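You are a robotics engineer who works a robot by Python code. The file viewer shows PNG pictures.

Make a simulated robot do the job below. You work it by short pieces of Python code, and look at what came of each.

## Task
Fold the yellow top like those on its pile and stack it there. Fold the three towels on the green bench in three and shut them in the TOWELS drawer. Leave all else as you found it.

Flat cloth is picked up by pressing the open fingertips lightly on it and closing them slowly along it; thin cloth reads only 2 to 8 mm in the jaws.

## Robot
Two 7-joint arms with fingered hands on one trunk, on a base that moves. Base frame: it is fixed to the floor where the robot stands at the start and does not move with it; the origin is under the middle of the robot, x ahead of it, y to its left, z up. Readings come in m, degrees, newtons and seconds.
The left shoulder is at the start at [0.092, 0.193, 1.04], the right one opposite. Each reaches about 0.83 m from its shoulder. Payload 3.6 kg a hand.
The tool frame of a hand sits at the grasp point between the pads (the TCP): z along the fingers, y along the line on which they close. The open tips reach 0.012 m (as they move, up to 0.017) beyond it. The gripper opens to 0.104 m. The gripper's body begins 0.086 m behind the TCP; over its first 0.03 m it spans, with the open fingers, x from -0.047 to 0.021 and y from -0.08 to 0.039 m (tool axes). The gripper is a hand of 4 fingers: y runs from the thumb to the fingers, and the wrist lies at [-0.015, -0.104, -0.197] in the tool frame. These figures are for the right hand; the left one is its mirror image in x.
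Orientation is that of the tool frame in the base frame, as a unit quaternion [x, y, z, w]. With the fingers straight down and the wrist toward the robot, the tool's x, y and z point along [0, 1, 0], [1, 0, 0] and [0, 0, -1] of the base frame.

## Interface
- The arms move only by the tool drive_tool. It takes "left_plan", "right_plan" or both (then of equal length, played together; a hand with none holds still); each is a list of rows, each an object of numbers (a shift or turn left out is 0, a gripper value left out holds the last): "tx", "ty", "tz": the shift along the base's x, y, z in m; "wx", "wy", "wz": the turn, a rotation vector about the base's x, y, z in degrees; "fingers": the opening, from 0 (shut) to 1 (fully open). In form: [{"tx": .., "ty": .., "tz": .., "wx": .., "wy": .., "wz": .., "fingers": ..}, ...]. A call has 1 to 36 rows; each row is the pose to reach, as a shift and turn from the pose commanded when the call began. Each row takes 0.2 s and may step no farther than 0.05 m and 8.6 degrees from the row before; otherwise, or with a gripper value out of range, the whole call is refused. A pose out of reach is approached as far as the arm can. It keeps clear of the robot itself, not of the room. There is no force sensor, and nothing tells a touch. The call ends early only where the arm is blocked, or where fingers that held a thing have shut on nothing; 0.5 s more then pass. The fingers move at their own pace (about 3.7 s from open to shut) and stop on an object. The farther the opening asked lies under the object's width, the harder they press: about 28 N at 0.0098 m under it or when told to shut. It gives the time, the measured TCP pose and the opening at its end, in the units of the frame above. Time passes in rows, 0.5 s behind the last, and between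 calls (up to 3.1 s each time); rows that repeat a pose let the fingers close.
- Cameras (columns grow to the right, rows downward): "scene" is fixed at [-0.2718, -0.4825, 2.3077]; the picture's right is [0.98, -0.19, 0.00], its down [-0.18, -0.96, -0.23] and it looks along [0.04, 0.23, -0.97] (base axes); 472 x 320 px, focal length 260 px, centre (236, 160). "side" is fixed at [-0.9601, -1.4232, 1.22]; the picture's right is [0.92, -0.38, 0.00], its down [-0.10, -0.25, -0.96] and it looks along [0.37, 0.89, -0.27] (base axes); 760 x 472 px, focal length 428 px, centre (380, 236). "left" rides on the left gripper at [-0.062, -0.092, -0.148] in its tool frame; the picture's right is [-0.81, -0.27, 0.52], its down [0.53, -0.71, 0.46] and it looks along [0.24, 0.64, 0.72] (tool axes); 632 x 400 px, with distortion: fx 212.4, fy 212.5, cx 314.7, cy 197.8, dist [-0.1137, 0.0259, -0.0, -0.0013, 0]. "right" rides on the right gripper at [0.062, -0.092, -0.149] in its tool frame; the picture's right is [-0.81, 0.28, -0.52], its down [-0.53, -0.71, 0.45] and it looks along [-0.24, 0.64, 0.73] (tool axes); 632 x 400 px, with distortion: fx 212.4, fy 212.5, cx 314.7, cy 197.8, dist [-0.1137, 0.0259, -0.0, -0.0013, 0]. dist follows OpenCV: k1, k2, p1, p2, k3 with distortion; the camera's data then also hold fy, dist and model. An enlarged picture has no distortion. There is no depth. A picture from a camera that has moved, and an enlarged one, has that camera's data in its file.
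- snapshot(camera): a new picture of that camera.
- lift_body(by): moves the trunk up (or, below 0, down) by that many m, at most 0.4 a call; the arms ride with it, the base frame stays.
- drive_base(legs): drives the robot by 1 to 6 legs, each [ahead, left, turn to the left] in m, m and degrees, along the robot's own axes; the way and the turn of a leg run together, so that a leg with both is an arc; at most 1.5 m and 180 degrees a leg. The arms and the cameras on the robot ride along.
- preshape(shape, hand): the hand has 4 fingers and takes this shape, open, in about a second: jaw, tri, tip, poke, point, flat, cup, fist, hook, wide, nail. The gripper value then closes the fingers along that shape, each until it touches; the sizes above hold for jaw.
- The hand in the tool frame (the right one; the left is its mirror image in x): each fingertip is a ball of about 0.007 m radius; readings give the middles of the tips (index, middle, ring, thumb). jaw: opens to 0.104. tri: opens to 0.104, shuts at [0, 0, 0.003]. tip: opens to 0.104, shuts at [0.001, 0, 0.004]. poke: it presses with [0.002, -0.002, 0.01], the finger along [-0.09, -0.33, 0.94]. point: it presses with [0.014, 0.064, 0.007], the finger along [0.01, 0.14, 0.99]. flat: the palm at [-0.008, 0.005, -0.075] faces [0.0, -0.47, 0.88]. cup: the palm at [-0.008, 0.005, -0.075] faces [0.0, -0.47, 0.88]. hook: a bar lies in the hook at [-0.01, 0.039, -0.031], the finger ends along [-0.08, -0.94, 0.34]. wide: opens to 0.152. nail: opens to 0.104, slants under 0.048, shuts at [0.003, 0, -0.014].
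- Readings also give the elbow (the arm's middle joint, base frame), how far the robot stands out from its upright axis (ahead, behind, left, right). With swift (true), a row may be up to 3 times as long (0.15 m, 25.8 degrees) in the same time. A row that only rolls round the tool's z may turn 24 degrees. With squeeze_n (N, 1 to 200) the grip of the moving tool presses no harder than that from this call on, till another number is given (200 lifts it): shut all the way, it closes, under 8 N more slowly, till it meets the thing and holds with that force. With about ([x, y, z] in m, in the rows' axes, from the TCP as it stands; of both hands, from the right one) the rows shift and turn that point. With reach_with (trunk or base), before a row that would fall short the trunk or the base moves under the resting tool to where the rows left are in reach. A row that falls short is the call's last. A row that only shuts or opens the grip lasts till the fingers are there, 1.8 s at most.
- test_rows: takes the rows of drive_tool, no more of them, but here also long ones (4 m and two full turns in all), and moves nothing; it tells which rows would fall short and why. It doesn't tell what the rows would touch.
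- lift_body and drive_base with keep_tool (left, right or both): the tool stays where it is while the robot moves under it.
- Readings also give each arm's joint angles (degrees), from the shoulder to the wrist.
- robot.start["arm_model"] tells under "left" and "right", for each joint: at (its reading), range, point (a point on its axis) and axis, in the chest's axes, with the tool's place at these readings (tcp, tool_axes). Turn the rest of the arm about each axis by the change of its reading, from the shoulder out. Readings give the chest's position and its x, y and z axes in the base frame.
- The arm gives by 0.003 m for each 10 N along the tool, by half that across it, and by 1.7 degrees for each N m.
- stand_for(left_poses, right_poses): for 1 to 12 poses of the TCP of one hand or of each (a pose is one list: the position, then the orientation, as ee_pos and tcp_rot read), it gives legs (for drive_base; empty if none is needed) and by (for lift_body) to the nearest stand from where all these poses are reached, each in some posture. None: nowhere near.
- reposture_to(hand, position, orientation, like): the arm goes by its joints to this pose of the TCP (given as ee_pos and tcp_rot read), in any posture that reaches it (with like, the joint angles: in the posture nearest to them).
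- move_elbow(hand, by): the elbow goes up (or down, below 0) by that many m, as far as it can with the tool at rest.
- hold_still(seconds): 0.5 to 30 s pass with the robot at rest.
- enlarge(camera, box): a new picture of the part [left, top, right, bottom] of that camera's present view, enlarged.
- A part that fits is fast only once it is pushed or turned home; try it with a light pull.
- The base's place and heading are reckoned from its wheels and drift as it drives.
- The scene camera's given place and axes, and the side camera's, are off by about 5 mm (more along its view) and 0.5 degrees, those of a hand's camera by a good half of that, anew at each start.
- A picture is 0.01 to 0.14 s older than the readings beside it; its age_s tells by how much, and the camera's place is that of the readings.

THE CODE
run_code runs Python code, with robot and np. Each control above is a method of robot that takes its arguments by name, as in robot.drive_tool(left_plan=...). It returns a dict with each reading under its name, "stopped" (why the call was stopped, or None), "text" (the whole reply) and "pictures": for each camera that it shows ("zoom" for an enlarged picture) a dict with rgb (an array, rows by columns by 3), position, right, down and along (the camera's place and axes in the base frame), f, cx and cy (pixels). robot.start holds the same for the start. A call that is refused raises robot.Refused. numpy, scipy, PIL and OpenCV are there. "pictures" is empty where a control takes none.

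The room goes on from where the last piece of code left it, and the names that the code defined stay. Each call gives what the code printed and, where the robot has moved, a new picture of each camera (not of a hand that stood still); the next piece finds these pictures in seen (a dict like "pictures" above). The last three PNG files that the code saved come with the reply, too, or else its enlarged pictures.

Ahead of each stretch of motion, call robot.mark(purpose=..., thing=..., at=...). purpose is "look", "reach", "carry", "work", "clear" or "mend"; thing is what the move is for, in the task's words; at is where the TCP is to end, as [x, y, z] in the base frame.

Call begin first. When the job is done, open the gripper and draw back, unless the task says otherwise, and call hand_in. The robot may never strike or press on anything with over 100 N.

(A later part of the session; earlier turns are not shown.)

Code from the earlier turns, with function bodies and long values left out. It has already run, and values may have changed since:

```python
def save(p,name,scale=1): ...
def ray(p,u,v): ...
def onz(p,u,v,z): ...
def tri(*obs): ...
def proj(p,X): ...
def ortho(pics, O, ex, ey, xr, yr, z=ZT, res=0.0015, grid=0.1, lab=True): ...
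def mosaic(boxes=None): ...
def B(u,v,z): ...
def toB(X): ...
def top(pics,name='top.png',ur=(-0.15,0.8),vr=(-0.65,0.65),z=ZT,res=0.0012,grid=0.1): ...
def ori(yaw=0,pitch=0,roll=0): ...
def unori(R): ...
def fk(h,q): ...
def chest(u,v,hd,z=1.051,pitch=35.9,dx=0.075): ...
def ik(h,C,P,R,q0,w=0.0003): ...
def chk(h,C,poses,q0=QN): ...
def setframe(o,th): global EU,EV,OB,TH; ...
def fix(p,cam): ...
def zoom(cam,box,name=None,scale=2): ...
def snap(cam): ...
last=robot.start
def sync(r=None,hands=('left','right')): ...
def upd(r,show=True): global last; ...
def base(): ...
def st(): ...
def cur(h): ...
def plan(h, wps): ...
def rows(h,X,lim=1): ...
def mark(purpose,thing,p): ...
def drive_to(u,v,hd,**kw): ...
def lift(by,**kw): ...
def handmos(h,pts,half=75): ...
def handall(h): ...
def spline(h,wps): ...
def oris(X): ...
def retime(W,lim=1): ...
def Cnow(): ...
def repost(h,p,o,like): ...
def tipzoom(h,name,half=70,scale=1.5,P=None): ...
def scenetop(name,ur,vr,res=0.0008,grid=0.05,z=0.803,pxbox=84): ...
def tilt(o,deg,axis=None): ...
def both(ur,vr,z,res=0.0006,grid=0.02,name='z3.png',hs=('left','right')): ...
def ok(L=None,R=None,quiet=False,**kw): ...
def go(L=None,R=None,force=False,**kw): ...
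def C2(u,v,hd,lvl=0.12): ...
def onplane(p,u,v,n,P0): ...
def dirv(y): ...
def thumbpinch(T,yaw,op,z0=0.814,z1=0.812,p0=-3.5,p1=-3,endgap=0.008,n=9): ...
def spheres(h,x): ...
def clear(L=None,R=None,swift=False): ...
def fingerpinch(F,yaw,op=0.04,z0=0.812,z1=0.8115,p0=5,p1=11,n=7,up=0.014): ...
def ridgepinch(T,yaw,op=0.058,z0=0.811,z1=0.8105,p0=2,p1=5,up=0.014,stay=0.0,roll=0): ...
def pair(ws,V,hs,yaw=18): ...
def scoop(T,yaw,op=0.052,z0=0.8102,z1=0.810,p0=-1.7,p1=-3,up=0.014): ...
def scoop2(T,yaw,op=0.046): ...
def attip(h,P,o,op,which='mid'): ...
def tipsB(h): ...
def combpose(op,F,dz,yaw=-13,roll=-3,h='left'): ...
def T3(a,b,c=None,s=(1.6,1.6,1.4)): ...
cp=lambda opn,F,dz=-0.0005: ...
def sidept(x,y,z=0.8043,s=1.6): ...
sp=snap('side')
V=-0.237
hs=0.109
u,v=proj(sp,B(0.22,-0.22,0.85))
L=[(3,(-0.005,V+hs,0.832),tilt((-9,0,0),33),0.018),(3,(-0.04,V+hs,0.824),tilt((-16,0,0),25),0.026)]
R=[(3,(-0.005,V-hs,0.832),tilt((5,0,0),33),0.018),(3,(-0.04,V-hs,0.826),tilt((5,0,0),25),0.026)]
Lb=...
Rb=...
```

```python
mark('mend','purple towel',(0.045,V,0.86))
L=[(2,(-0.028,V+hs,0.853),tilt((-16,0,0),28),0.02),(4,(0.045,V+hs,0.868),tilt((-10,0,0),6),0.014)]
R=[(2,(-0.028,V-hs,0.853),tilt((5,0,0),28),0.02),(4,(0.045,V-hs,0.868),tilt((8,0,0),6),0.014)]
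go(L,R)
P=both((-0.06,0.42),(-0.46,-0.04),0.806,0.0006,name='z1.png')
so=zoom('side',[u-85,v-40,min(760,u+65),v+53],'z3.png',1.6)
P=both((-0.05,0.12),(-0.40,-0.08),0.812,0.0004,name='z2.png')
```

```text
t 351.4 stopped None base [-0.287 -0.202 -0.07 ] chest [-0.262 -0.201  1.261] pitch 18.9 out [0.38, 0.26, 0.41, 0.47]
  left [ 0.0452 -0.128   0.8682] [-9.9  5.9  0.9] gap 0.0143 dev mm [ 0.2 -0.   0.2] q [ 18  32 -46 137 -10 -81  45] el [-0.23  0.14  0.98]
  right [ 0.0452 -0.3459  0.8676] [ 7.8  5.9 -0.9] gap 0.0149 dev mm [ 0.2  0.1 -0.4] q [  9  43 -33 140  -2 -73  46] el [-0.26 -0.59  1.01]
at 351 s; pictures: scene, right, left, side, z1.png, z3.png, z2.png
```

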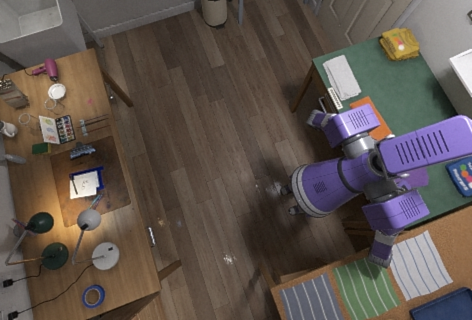

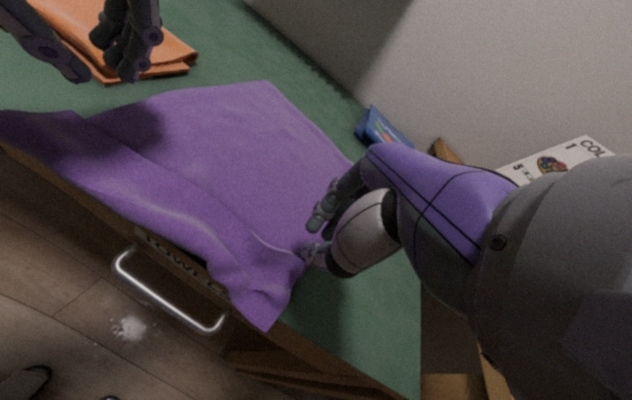

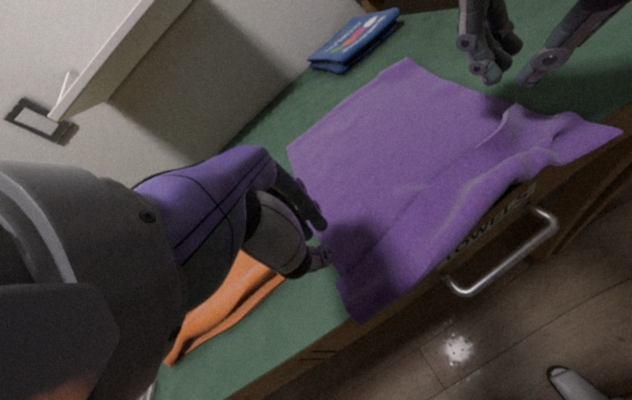

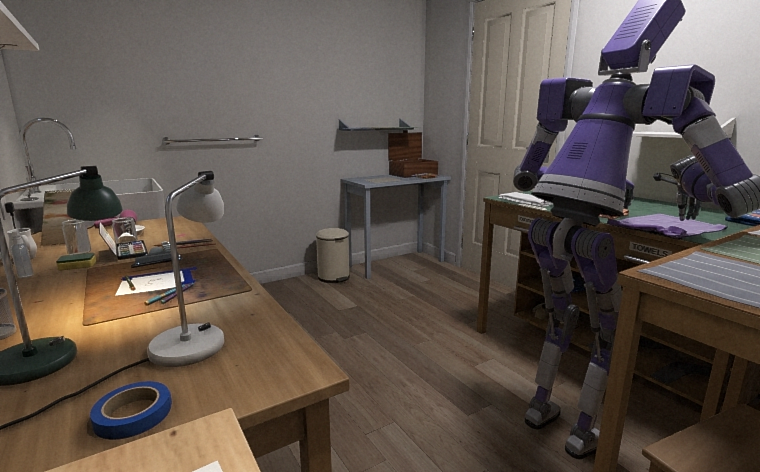

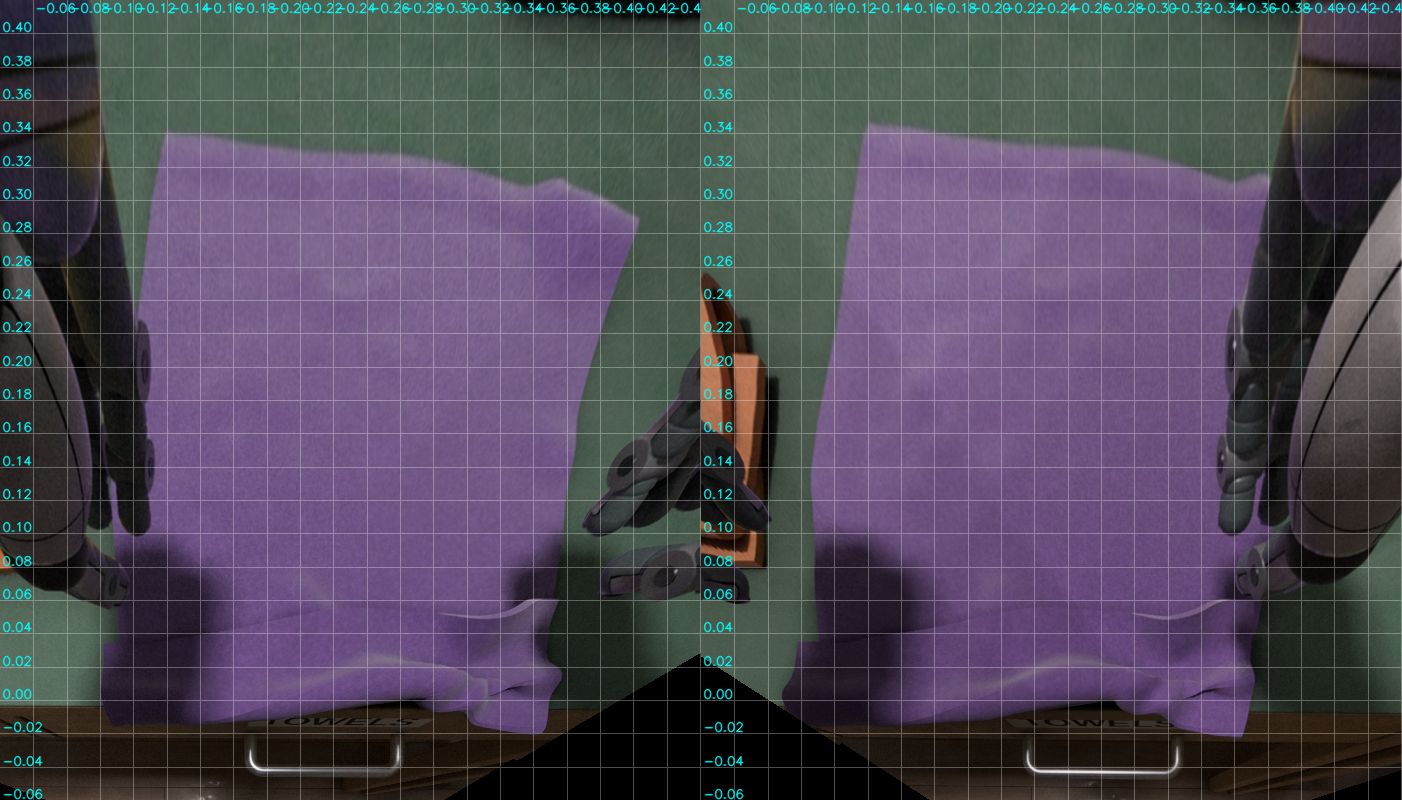

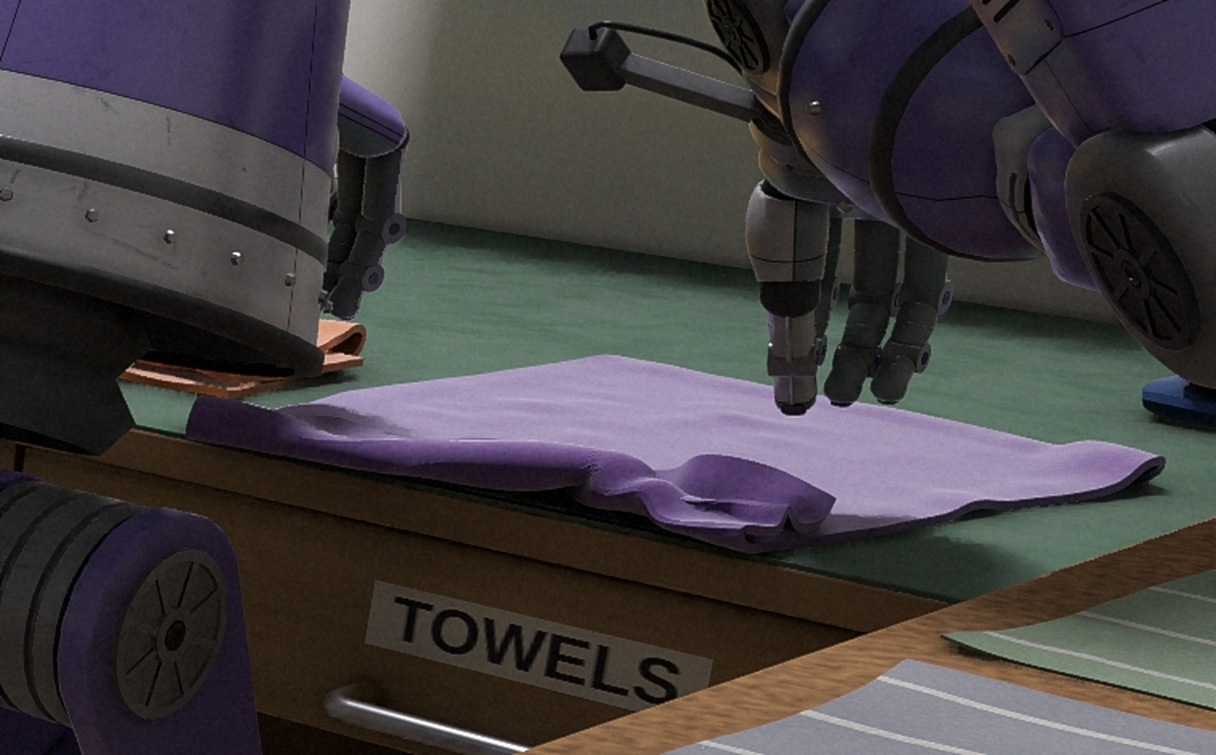

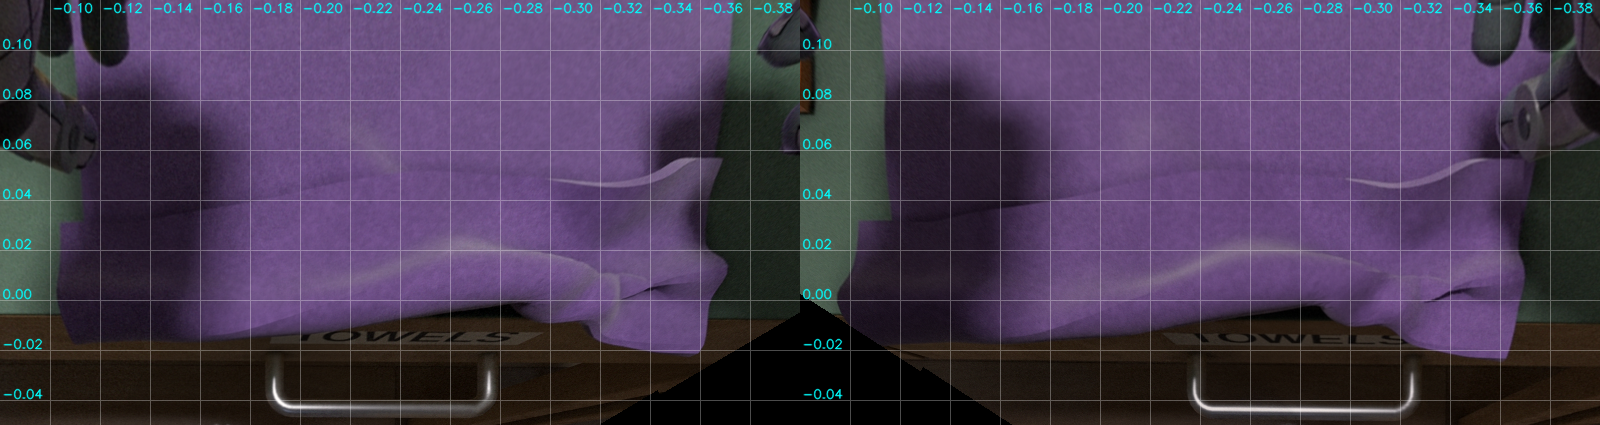

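```python
mark('mend','purple towel',(0.045,V,0.868))
drive_to(-0.333,-0.2,0,keep_tool='both')
oa=tipzoom('left','z1.png',half=40,scale=1.6,P=(0.025,-0.325,0.815));ob=tipzoom('right','z2.png',half=55,scale=1.6,P=(0.025,-0.325,0.815))
u2,v2=proj(sp,B(0.03,-0.325,0.815));so=zoom('side',[u2-24,v2-15,u2+24,v2+15],'z3.png',1.4)
```

```text
t 353.1 stopped None base [-0.333 -0.199  0.13 ] chest [-0.306 -0.198  1.261] pitch 19.0 out [0.43, 0.26, 0.4, 0.46]
  left [ 0.0469 -0.1273  0.8677] [-9.7  5.8  1. ] gap 0.0143 dev mm [0. 0. 0.] q [ 24  29 -43 130  -4 -80  42] el [-0.24  0.13  0.98]
  right [ 0.047  -0.3453  0.8676] [ 8.   5.9 -0.9] gap 0.0154 dev mm [0. 0. 0.] q [ 17  40 -32 133   4 -72  42] el [-0.27 -0.58  1.01]
at 353 s; pictures: scene, side, z1.png, z2.png, z3.png
```

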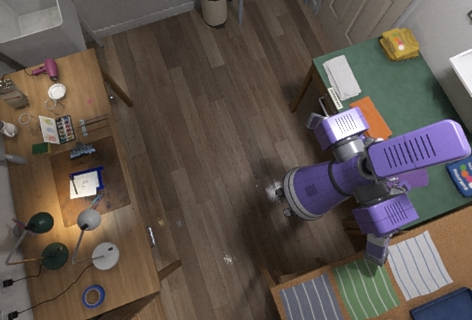

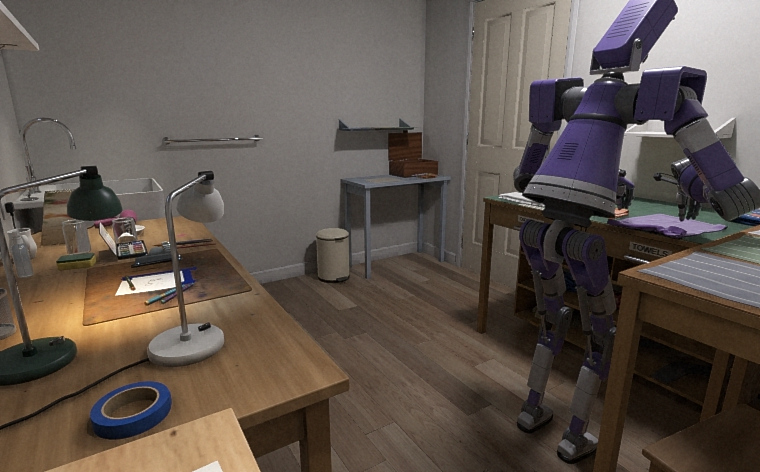

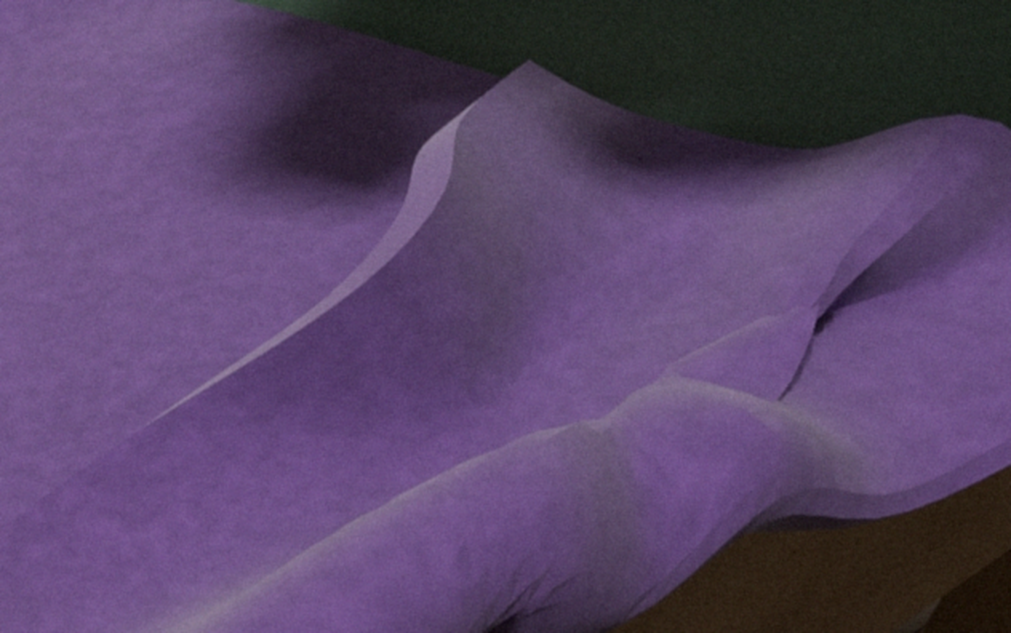

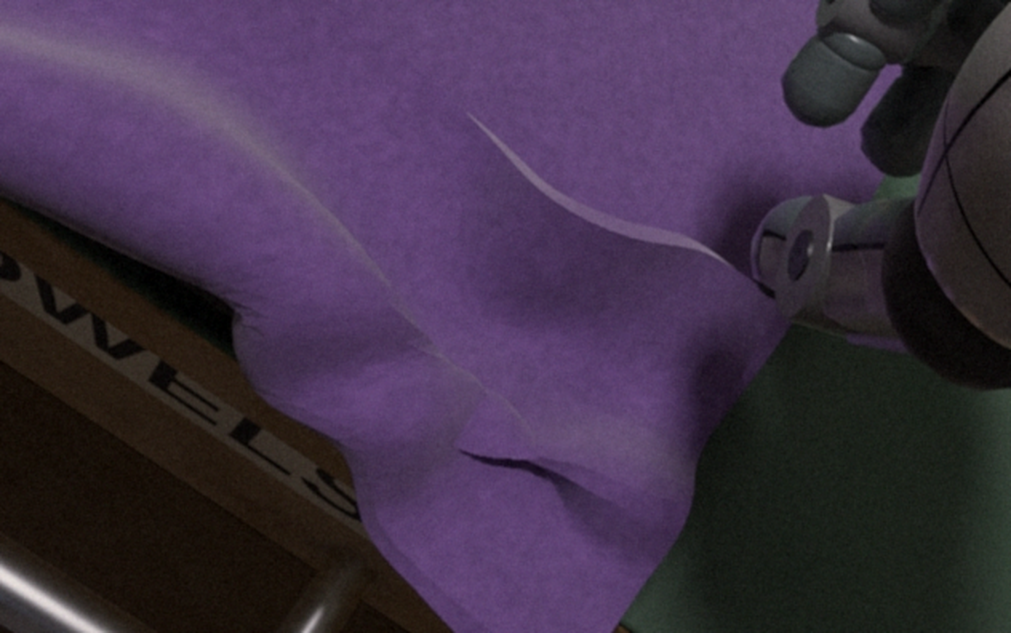

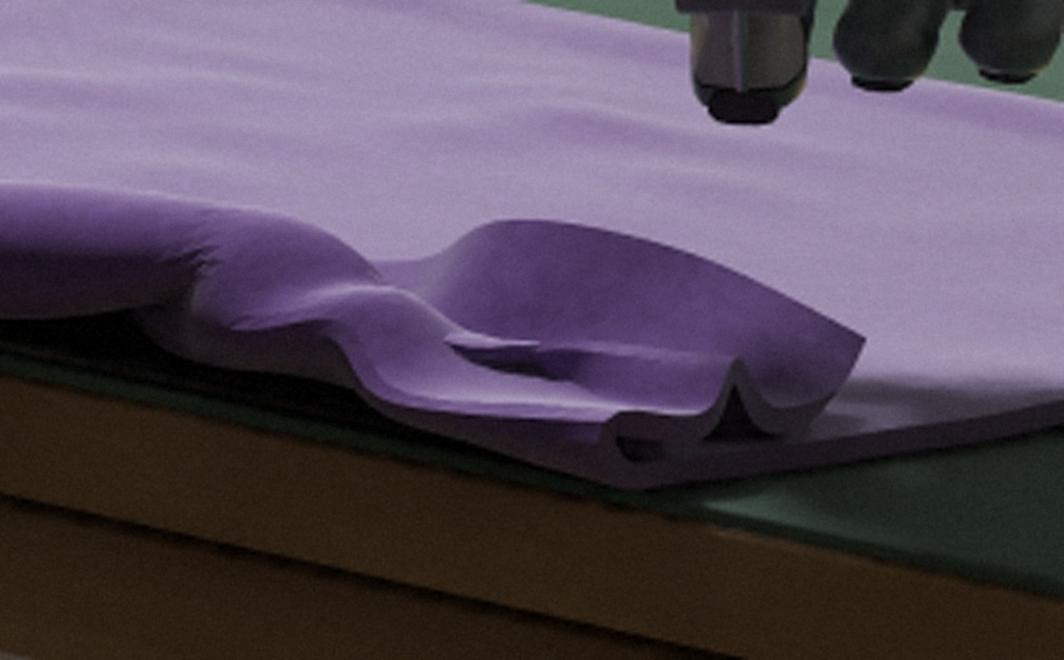

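```python
s=(1.6,1.6,1.4)
print('corner');T3((530,61),(790,315),(864,340),s)
print('fin top');T3((425,180),(670,238),(600,228),s)
print('fin left');T3((155,420),(470,115),(430,260),s)
print('pleat tip');T3((778,400),(460,451),(447,345),s)
print('pleat side');T3((965,117),(692,505),(735,360),s)
print(toB(onz(oa,495/1.6,76/1.6,0.8043)),toB(onz(ob,620/1.6,625/1.6,0.801)))
```

```text
corner
hands [ 0.0595 -0.3746  0.8062] [0.0004, 0.0004] all [ 0.0501 -0.3641  0.8197] [0.0029, 0.0047, 0.0026]
fin top
hands [ 0.0483 -0.3407  0.8184] [0.0006, 0.0006] all [ 0.0378 -0.3304  0.8331] [0.0028, 0.0067, 0.0047]
fin left
hands [ 0.0474 -0.2966  0.8136] [0.0001, 0.0001] all [ 0.0459 -0.2962  0.8175] [0.0019, 0.0007, 0.002]
pleat tip
hands [ 0.0003 -0.3295  0.8099] [0.0006, 0.0006] all [-0.0026 -0.3253  0.8172] [0.0017, 0.0029, 0.0018]
pleat side
hands [ 0.0122 -0.3686  0.8138] [0.0001, 0.0001] all [ 0.0083 -0.3623  0.822 ] [0.0017, 0.003, 0.0018]
[ 0.063  -0.3731  0.8043] [-0.0057 -0.3702  0.801 ]
at 353 s; pictures: none, as the robot has not moved
```

```python
L=[(4,(0.082,-0.21,0.845),(-26,6,-3),0),(3,(0.085,-0.218,0.8103),(-28,6,-3),0),(5,)]
R=[(3,(0.039,-0.338,0.85),(12,-4,1),0.021),(3,(0.039,-0.338,0.8205),(14,-5,1),0.021),(5,(0.032,-0.340,0.8205),(14,-3,1),0),(1,)]
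R2=[(2,(0.027,-0.341,0.845),tilt((14,0,1),6),0),(3,(-0.02,-0.343,0.865),tilt((14,0,1),22),0),(3,(-0.065,-0.345,0.845),tilt((12,0,1),34),0),(3,(-0.088,-0.347,0.805),tilt((12,0,1),38),0)]
clear(L+[(11,)],R+R2);print(ok(L+[(11,)],R+R2))
go(L,R,squeeze_n=20)
print(last['right_fingertips'])
ob=tipzoom('right','z2.png',half=55,scale=1.4)
so=zoom('side',[u2-40,v2-25,u2+40,v2+25],'z3.png',1.4)
```

```text
clearance {('left', 'bench'): (0.039, 22), ('right', 'bench'): (0.043, 5), 'hands': (0.033, 4)}
23 rows: every row is in reach
True
t 356.0 stopped None base [-0.333 -0.199  0.13 ] chest [-0.308 -0.198  1.261] pitch 18.9 out [0.46, 0.26, 0.36, 0.46]
  left [ 0.0847 -0.2195  0.8134] [-28.    6.5  -2.8] gap 0.0 dev mm [-0.3 -1.5  3.1] q [ 33  21 -50 108   8 -60  29] el [-0.2   0.09  0.97]
  right [ 0.031  -0.3401  0.8208] [14.1 -3.3  0.9] gap 0.0084 dev mm [-1.  -0.1  0.3] q [ 19  40 -34 125  15 -70  35] el [-0.26 -0.58  1.01]
[[0.0058, 0.0085, 0.0034], [-0.0111, 0.0103, 0.0032], [-0.0284, 0.0063, 0.0017], [0.0013, -0.0042, -0.0003]]
at 356 s; pictures: scene, right, left, side, z2.png, z3.png
```

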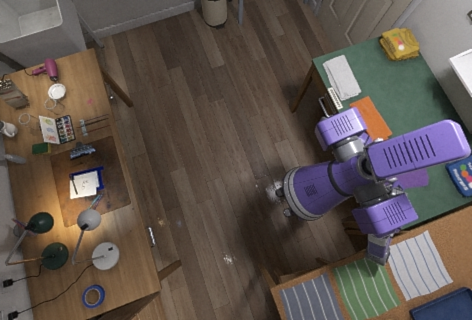

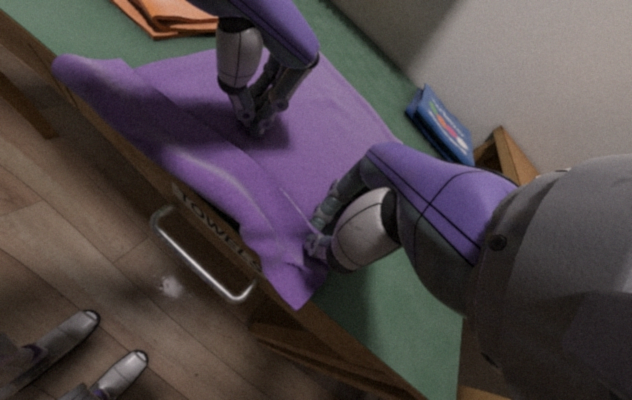

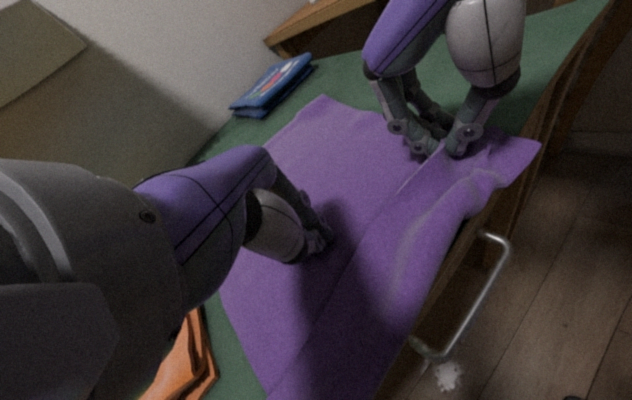

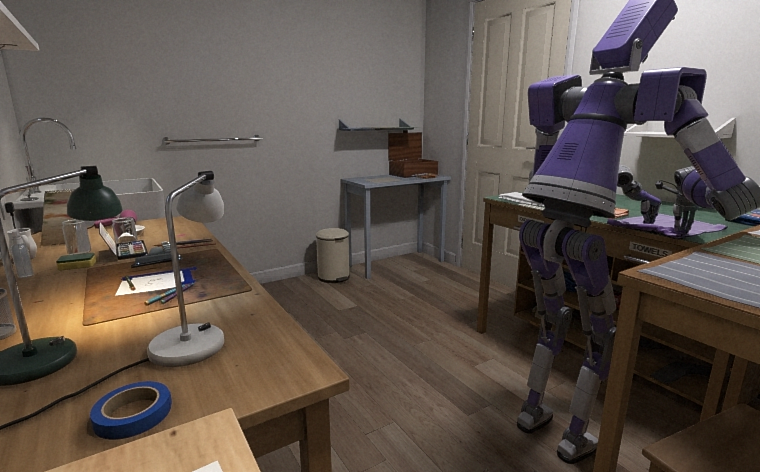

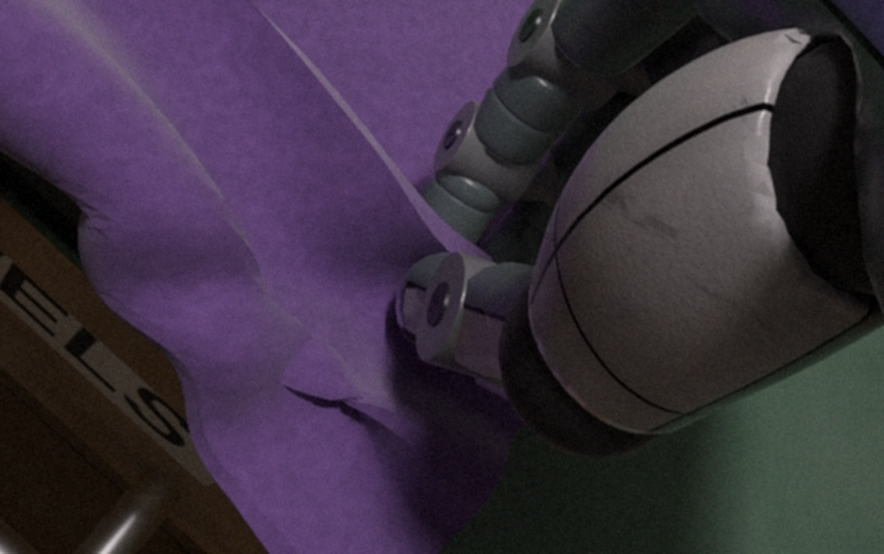

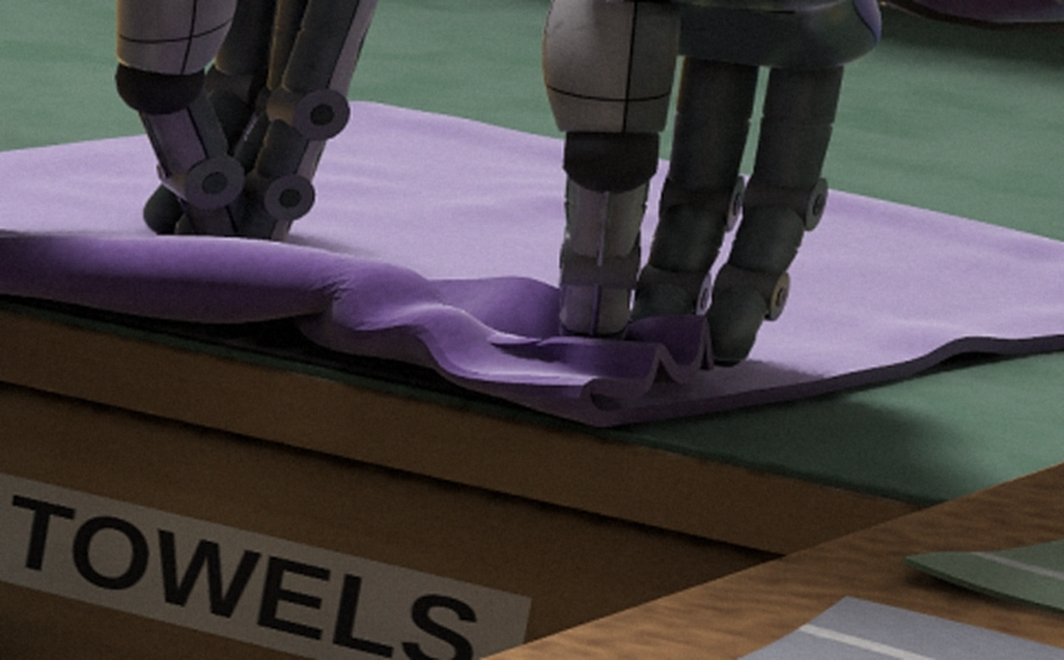

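```python
go(None,R2)
print(last['right_fingertips'])
oa=snap('left');ob=tipzoom('right','z2.png',half=90,scale=1.5)
so=zoom('side',[u2-70,v2-40,u2+50,v2+35],'z3.png',1.5)
```

```text
t 358.7 stopped None base [-0.333 -0.199  0.13 ] chest [-0.308 -0.198  1.261] pitch 18.9 out [0.46, 0.26, 0.36, 0.4]
  left [ 0.0846 -0.2193  0.8134] [-28.    6.5  -2.8] gap 0.0 dev mm [-0.4 -1.3  3.1] q [ 33  21 -50 108   8 -60  29] el [-0.2   0.09  0.97]
  right [-0.0887 -0.3471  0.8055] [15.2 37.4 -8.3] gap 0.0011 dev mm [-0.7 -0.1  0.5] q [ -32   28  -22  119 -110  -27  113] el [-0.49 -0.53  1.06]
[[0.008, 0.0092, 0.0036], [-0.011, 0.0067, 0.0042], [-0.028, 0.0032, -0.0004], [0.0035, -0.0026, 0.0008]]
at 361 s; pictures: scene, right, side, z2.png, z3.png
```

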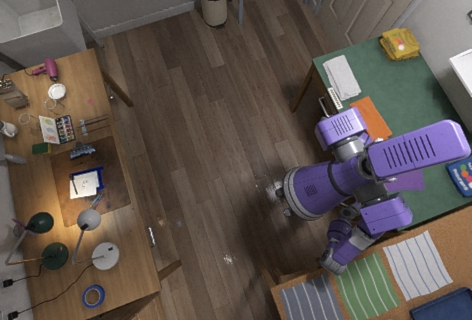

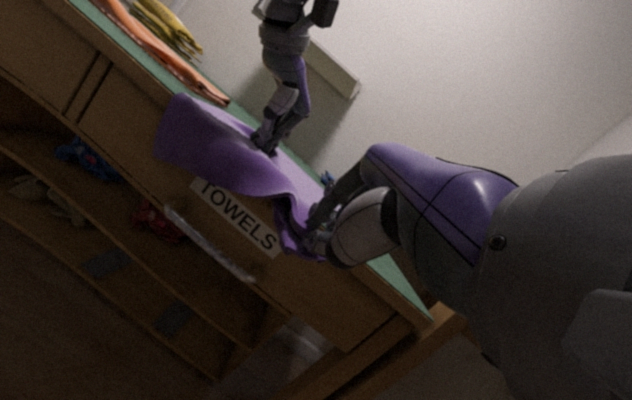

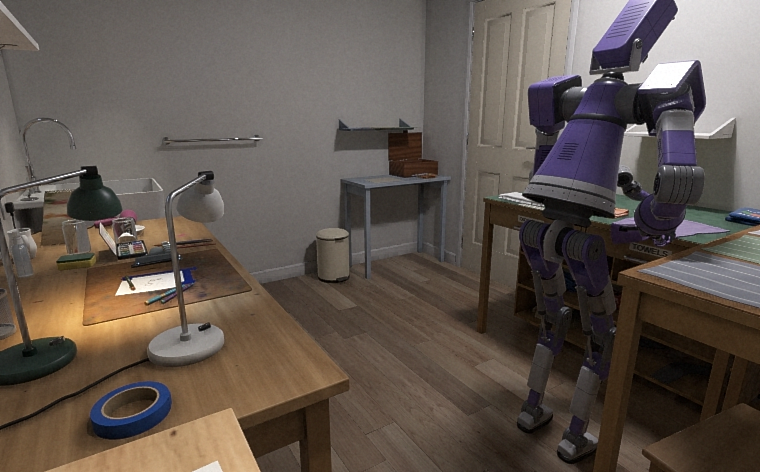

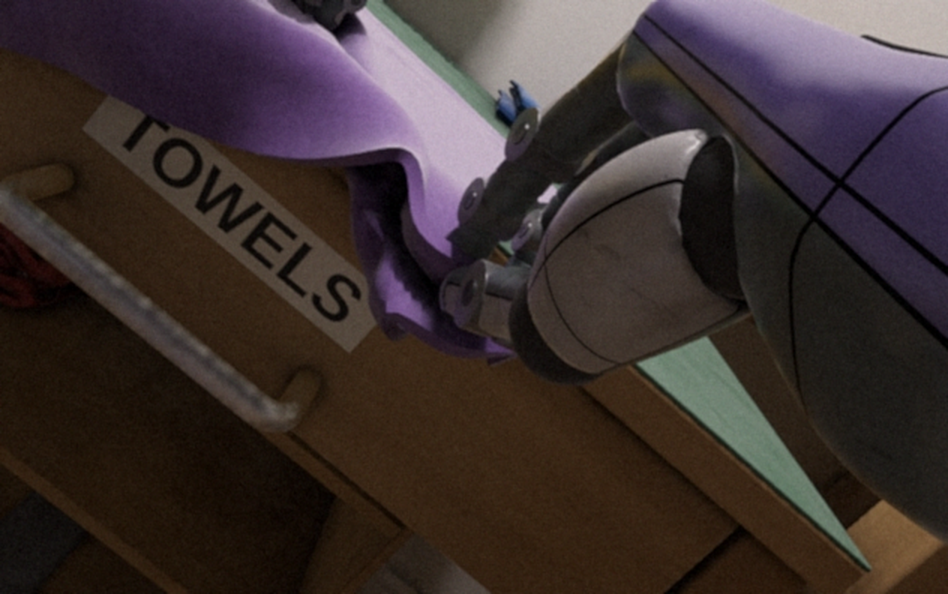

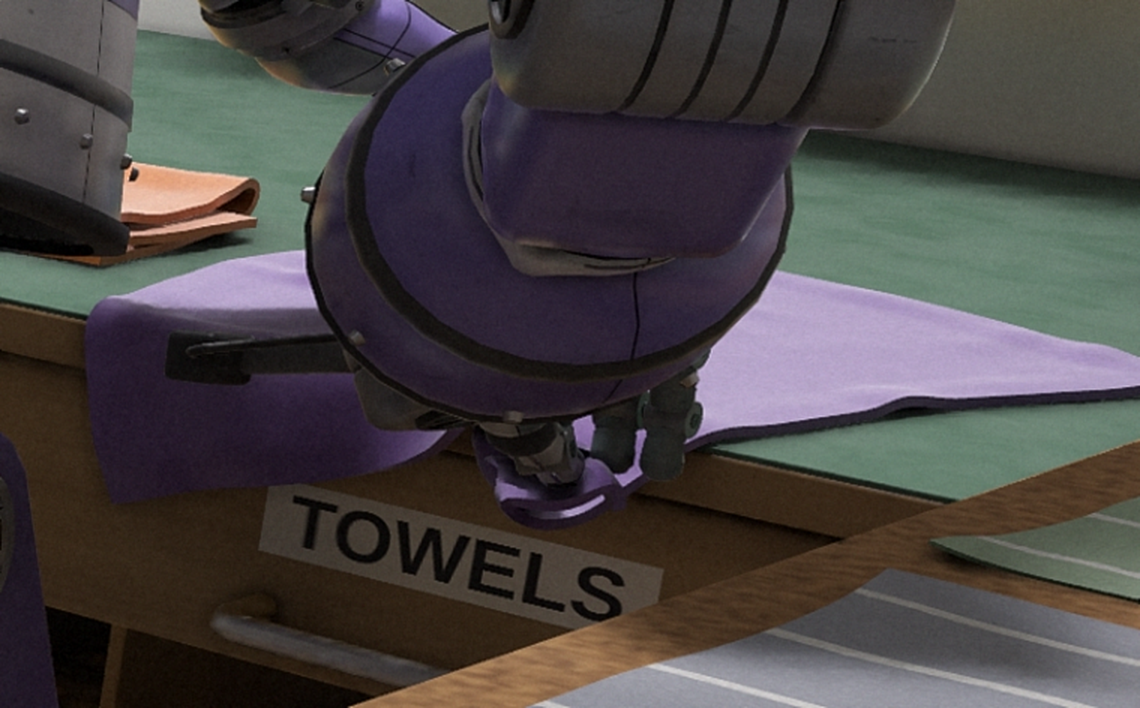

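```python
mark('reach','purple towel',(0.27,-0.275,0.87))
R=[(3,(-0.09,-0.347,0.808),tilt((12,0,1),36),0.018),(2,(-0.088,-0.347,0.835),tilt((12,0,1),34),0.026),(2,(-0.055,-0.35,0.87),tilt((10,0,1),32),0.034),(3,(0.05,-0.358,0.89),tilt((4,0,0),22),0.046),(5,(0.20,-0.375,0.878),(-4,3,0),0.052)]
L=[(6,),(2,(0.088,-0.215,0.84),(-26,6,-2),0.008),(7,(0.25,-0.165,0.875),(-10,2,0),0.046)]
clear(L,R)
go(L,R)
P=both((0.16,0.42),(-0.48,-0.06),0.804,0.00055,name='z1.png')
so=zoom('side',[u-85,v-40,min(760,u+65),v+53],'z3.png',1.6)
```

```text
clearance {('left', 'bench'): (0.039, 5), 'hands': (0.04, 12)}
t 365.2 stopped None base [-0.333 -0.199  0.13 ] chest [-0.307 -0.198  1.261] pitch 19.0 out [0.65, 0.26, 0.31, 0.39]
  left [ 0.2495 -0.1651  0.8751] [-10.    2.1   0. ] gap 0.0435 dev mm [-0.5 -0.1  0.1] q [ 55  11 -40  84  12 -71  30] el [-0.09  0.04  1.02]
  right [ 0.1998 -0.3749  0.8787] [-4.2  2.8 -0.1] gap 0.0505 dev mm [-0.2  0.1  0.7] q [ 40  25 -26 104  11 -77  34] el [-0.16 -0.51  0.99]
at 365 s; pictures: scene, right, left, side, z1.png, z3.png
```

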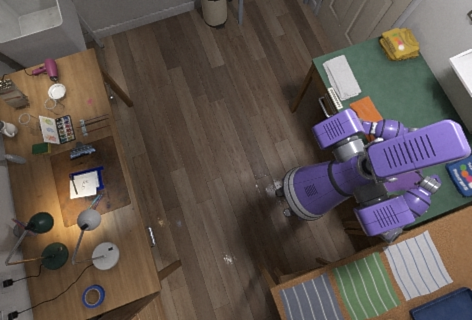

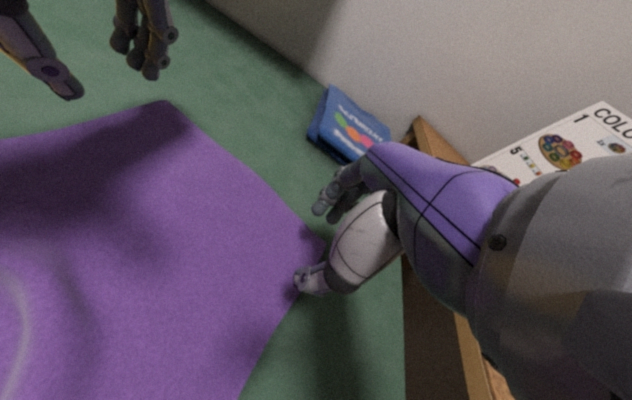

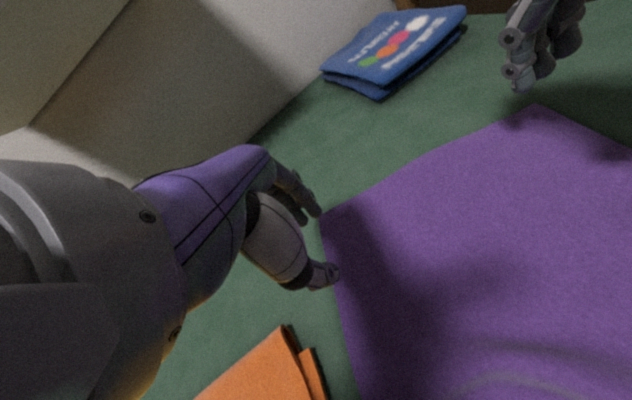

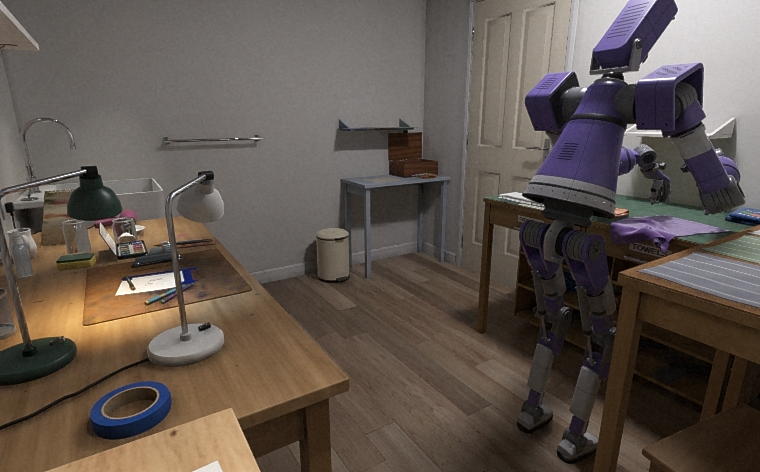

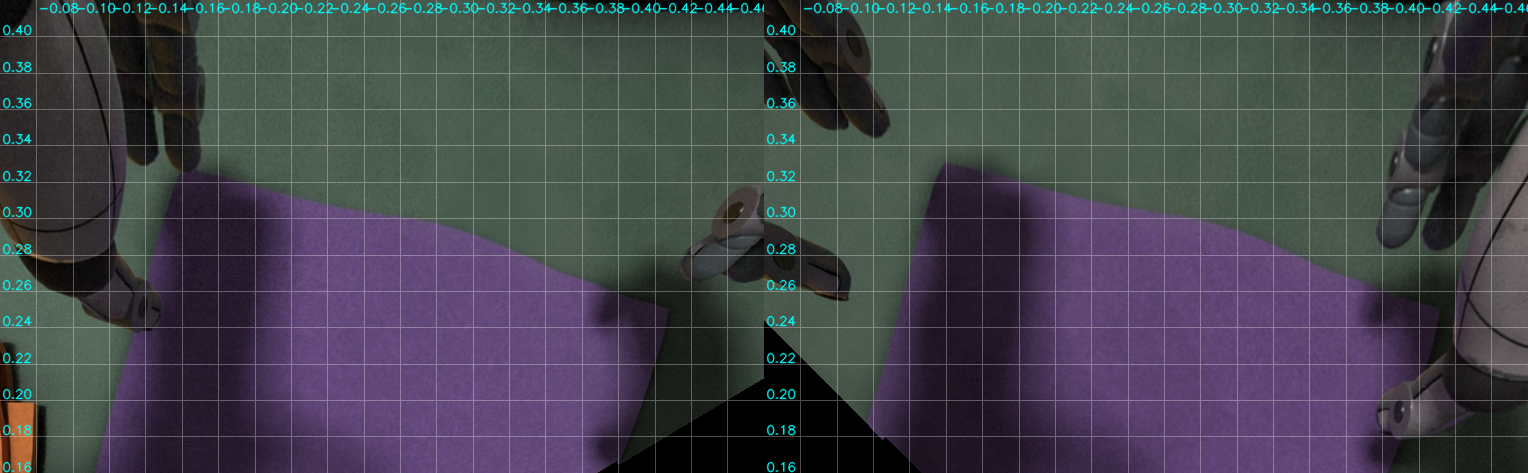

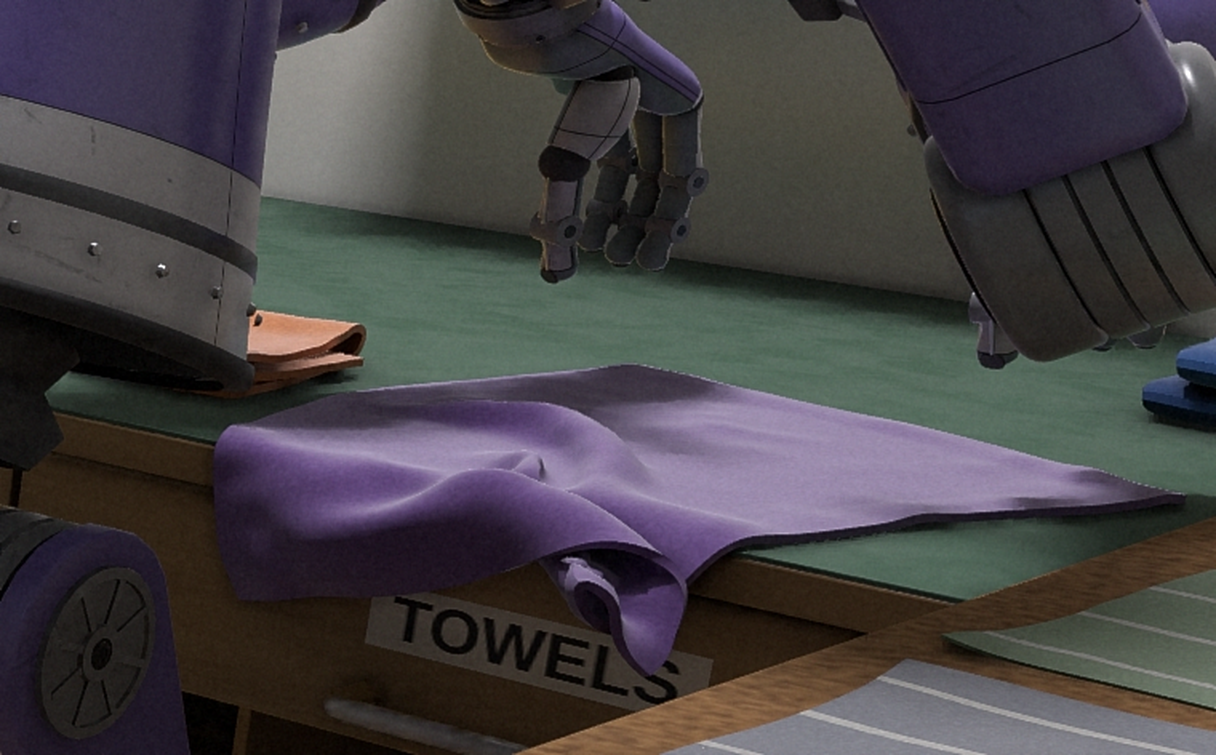

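```python
u2,v2=proj(sp,B(0.03,-0.27,0.80));so=zoom('side',[u2-32,v2-20,u2+32,v2+20],'z3.png',1.6)
Ps=scenetop('z2.png',(-0.1,0.35),(-0.45,-0.05),res=0.0006,grid=0.05)
```

```text
at 365 s; pictures: z3.png, z2.png
```

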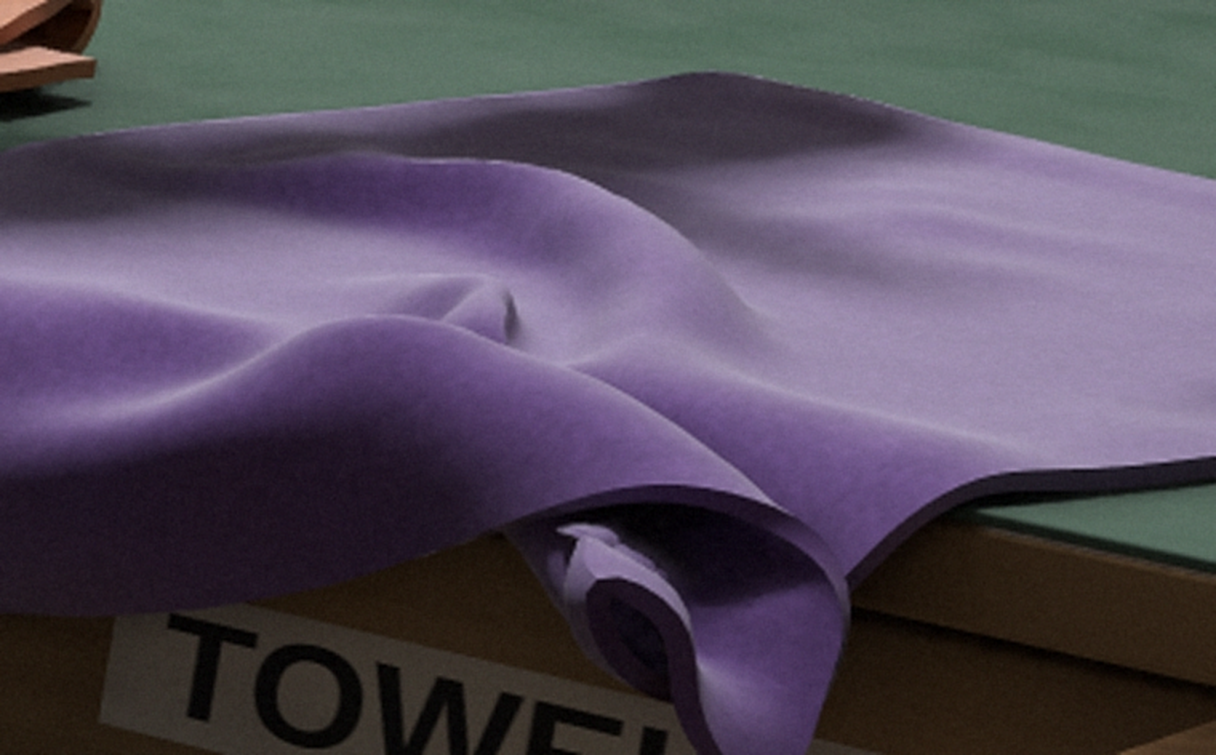

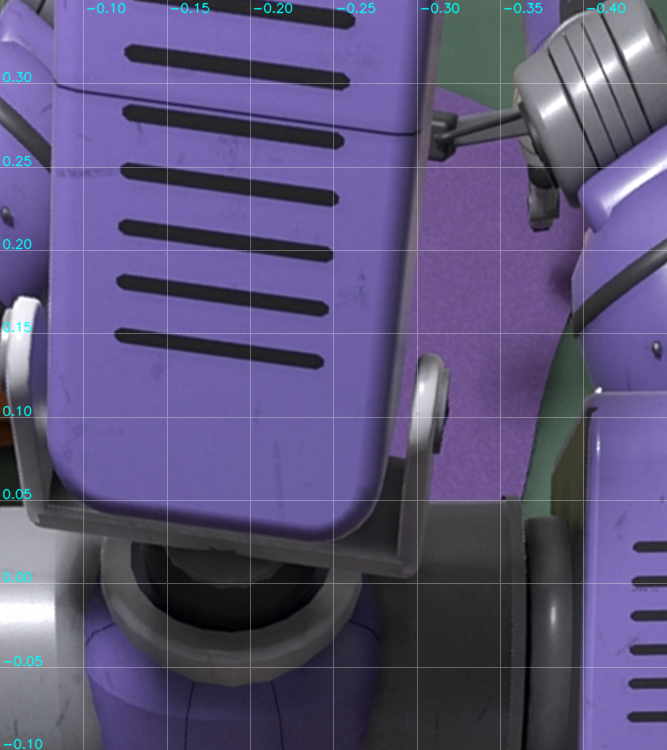

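```python
aL,wL,bL=scoop((0.2715,-0.170),-15,p0=0.5,p1=1.5);aR,wR,bR=scoop((0.208,-0.387),-14,p0=0,p1=1)
clear(wL,wR)
go(wL,wR,squeeze_n=20)
print(last['left_fingertips'],last['right_fingertips'])
tipzoom('left','z1.png',half=55,scale=1.4);tipzoom('right','z2.png',half=55,scale=1.4)
so=zoom('side',[u-85,v-40,min(760,u+65),v+53],'z3.png',1.6)
```

```text
clearance {('left', 'bench'): (0.036, 5), ('right', 'bench'): (0.036, 4), 'hands': (0.049, 0)}
t 369.3 stopped None base [-0.333 -0.199  0.13 ] chest [-0.308 -0.198  1.261] pitch 18.9 out [0.67, 0.26, 0.28, 0.36]
  left [ 0.28   -0.1729  0.8119] [-14.9   1.7  -0. ] gap 0.0127 dev mm [-1.1 -0.3  1.9] q [ 58   6 -41  62  16 -54  21] el [-0.07  0.01  1.03]
  right [ 0.2182 -0.3895  0.8146] [-14.1   1.2   0.1] gap 0.0 dev mm [ 0.5 -0.1  4.6] q [ 40  20 -26  89   3 -70  41] el [-0.16 -0.49  0.99]
[[-0.0072, 0.0141, 0.0038], [0.0109, 0.0133, 0.0031], [0.0281, 0.0089, 0.0004], [-0.002, -0.0041, -0.0014]] [[0.0073, 0.0038, 0.0047], [-0.0108, 0.004, 0.0051], [-0.0272, 0.0002, -0.0002], [-0.0001, -0.0114, 0.0027]]
at 370 s; pictures: scene, right, left, side, z1.png, z2.png, z3.png
```

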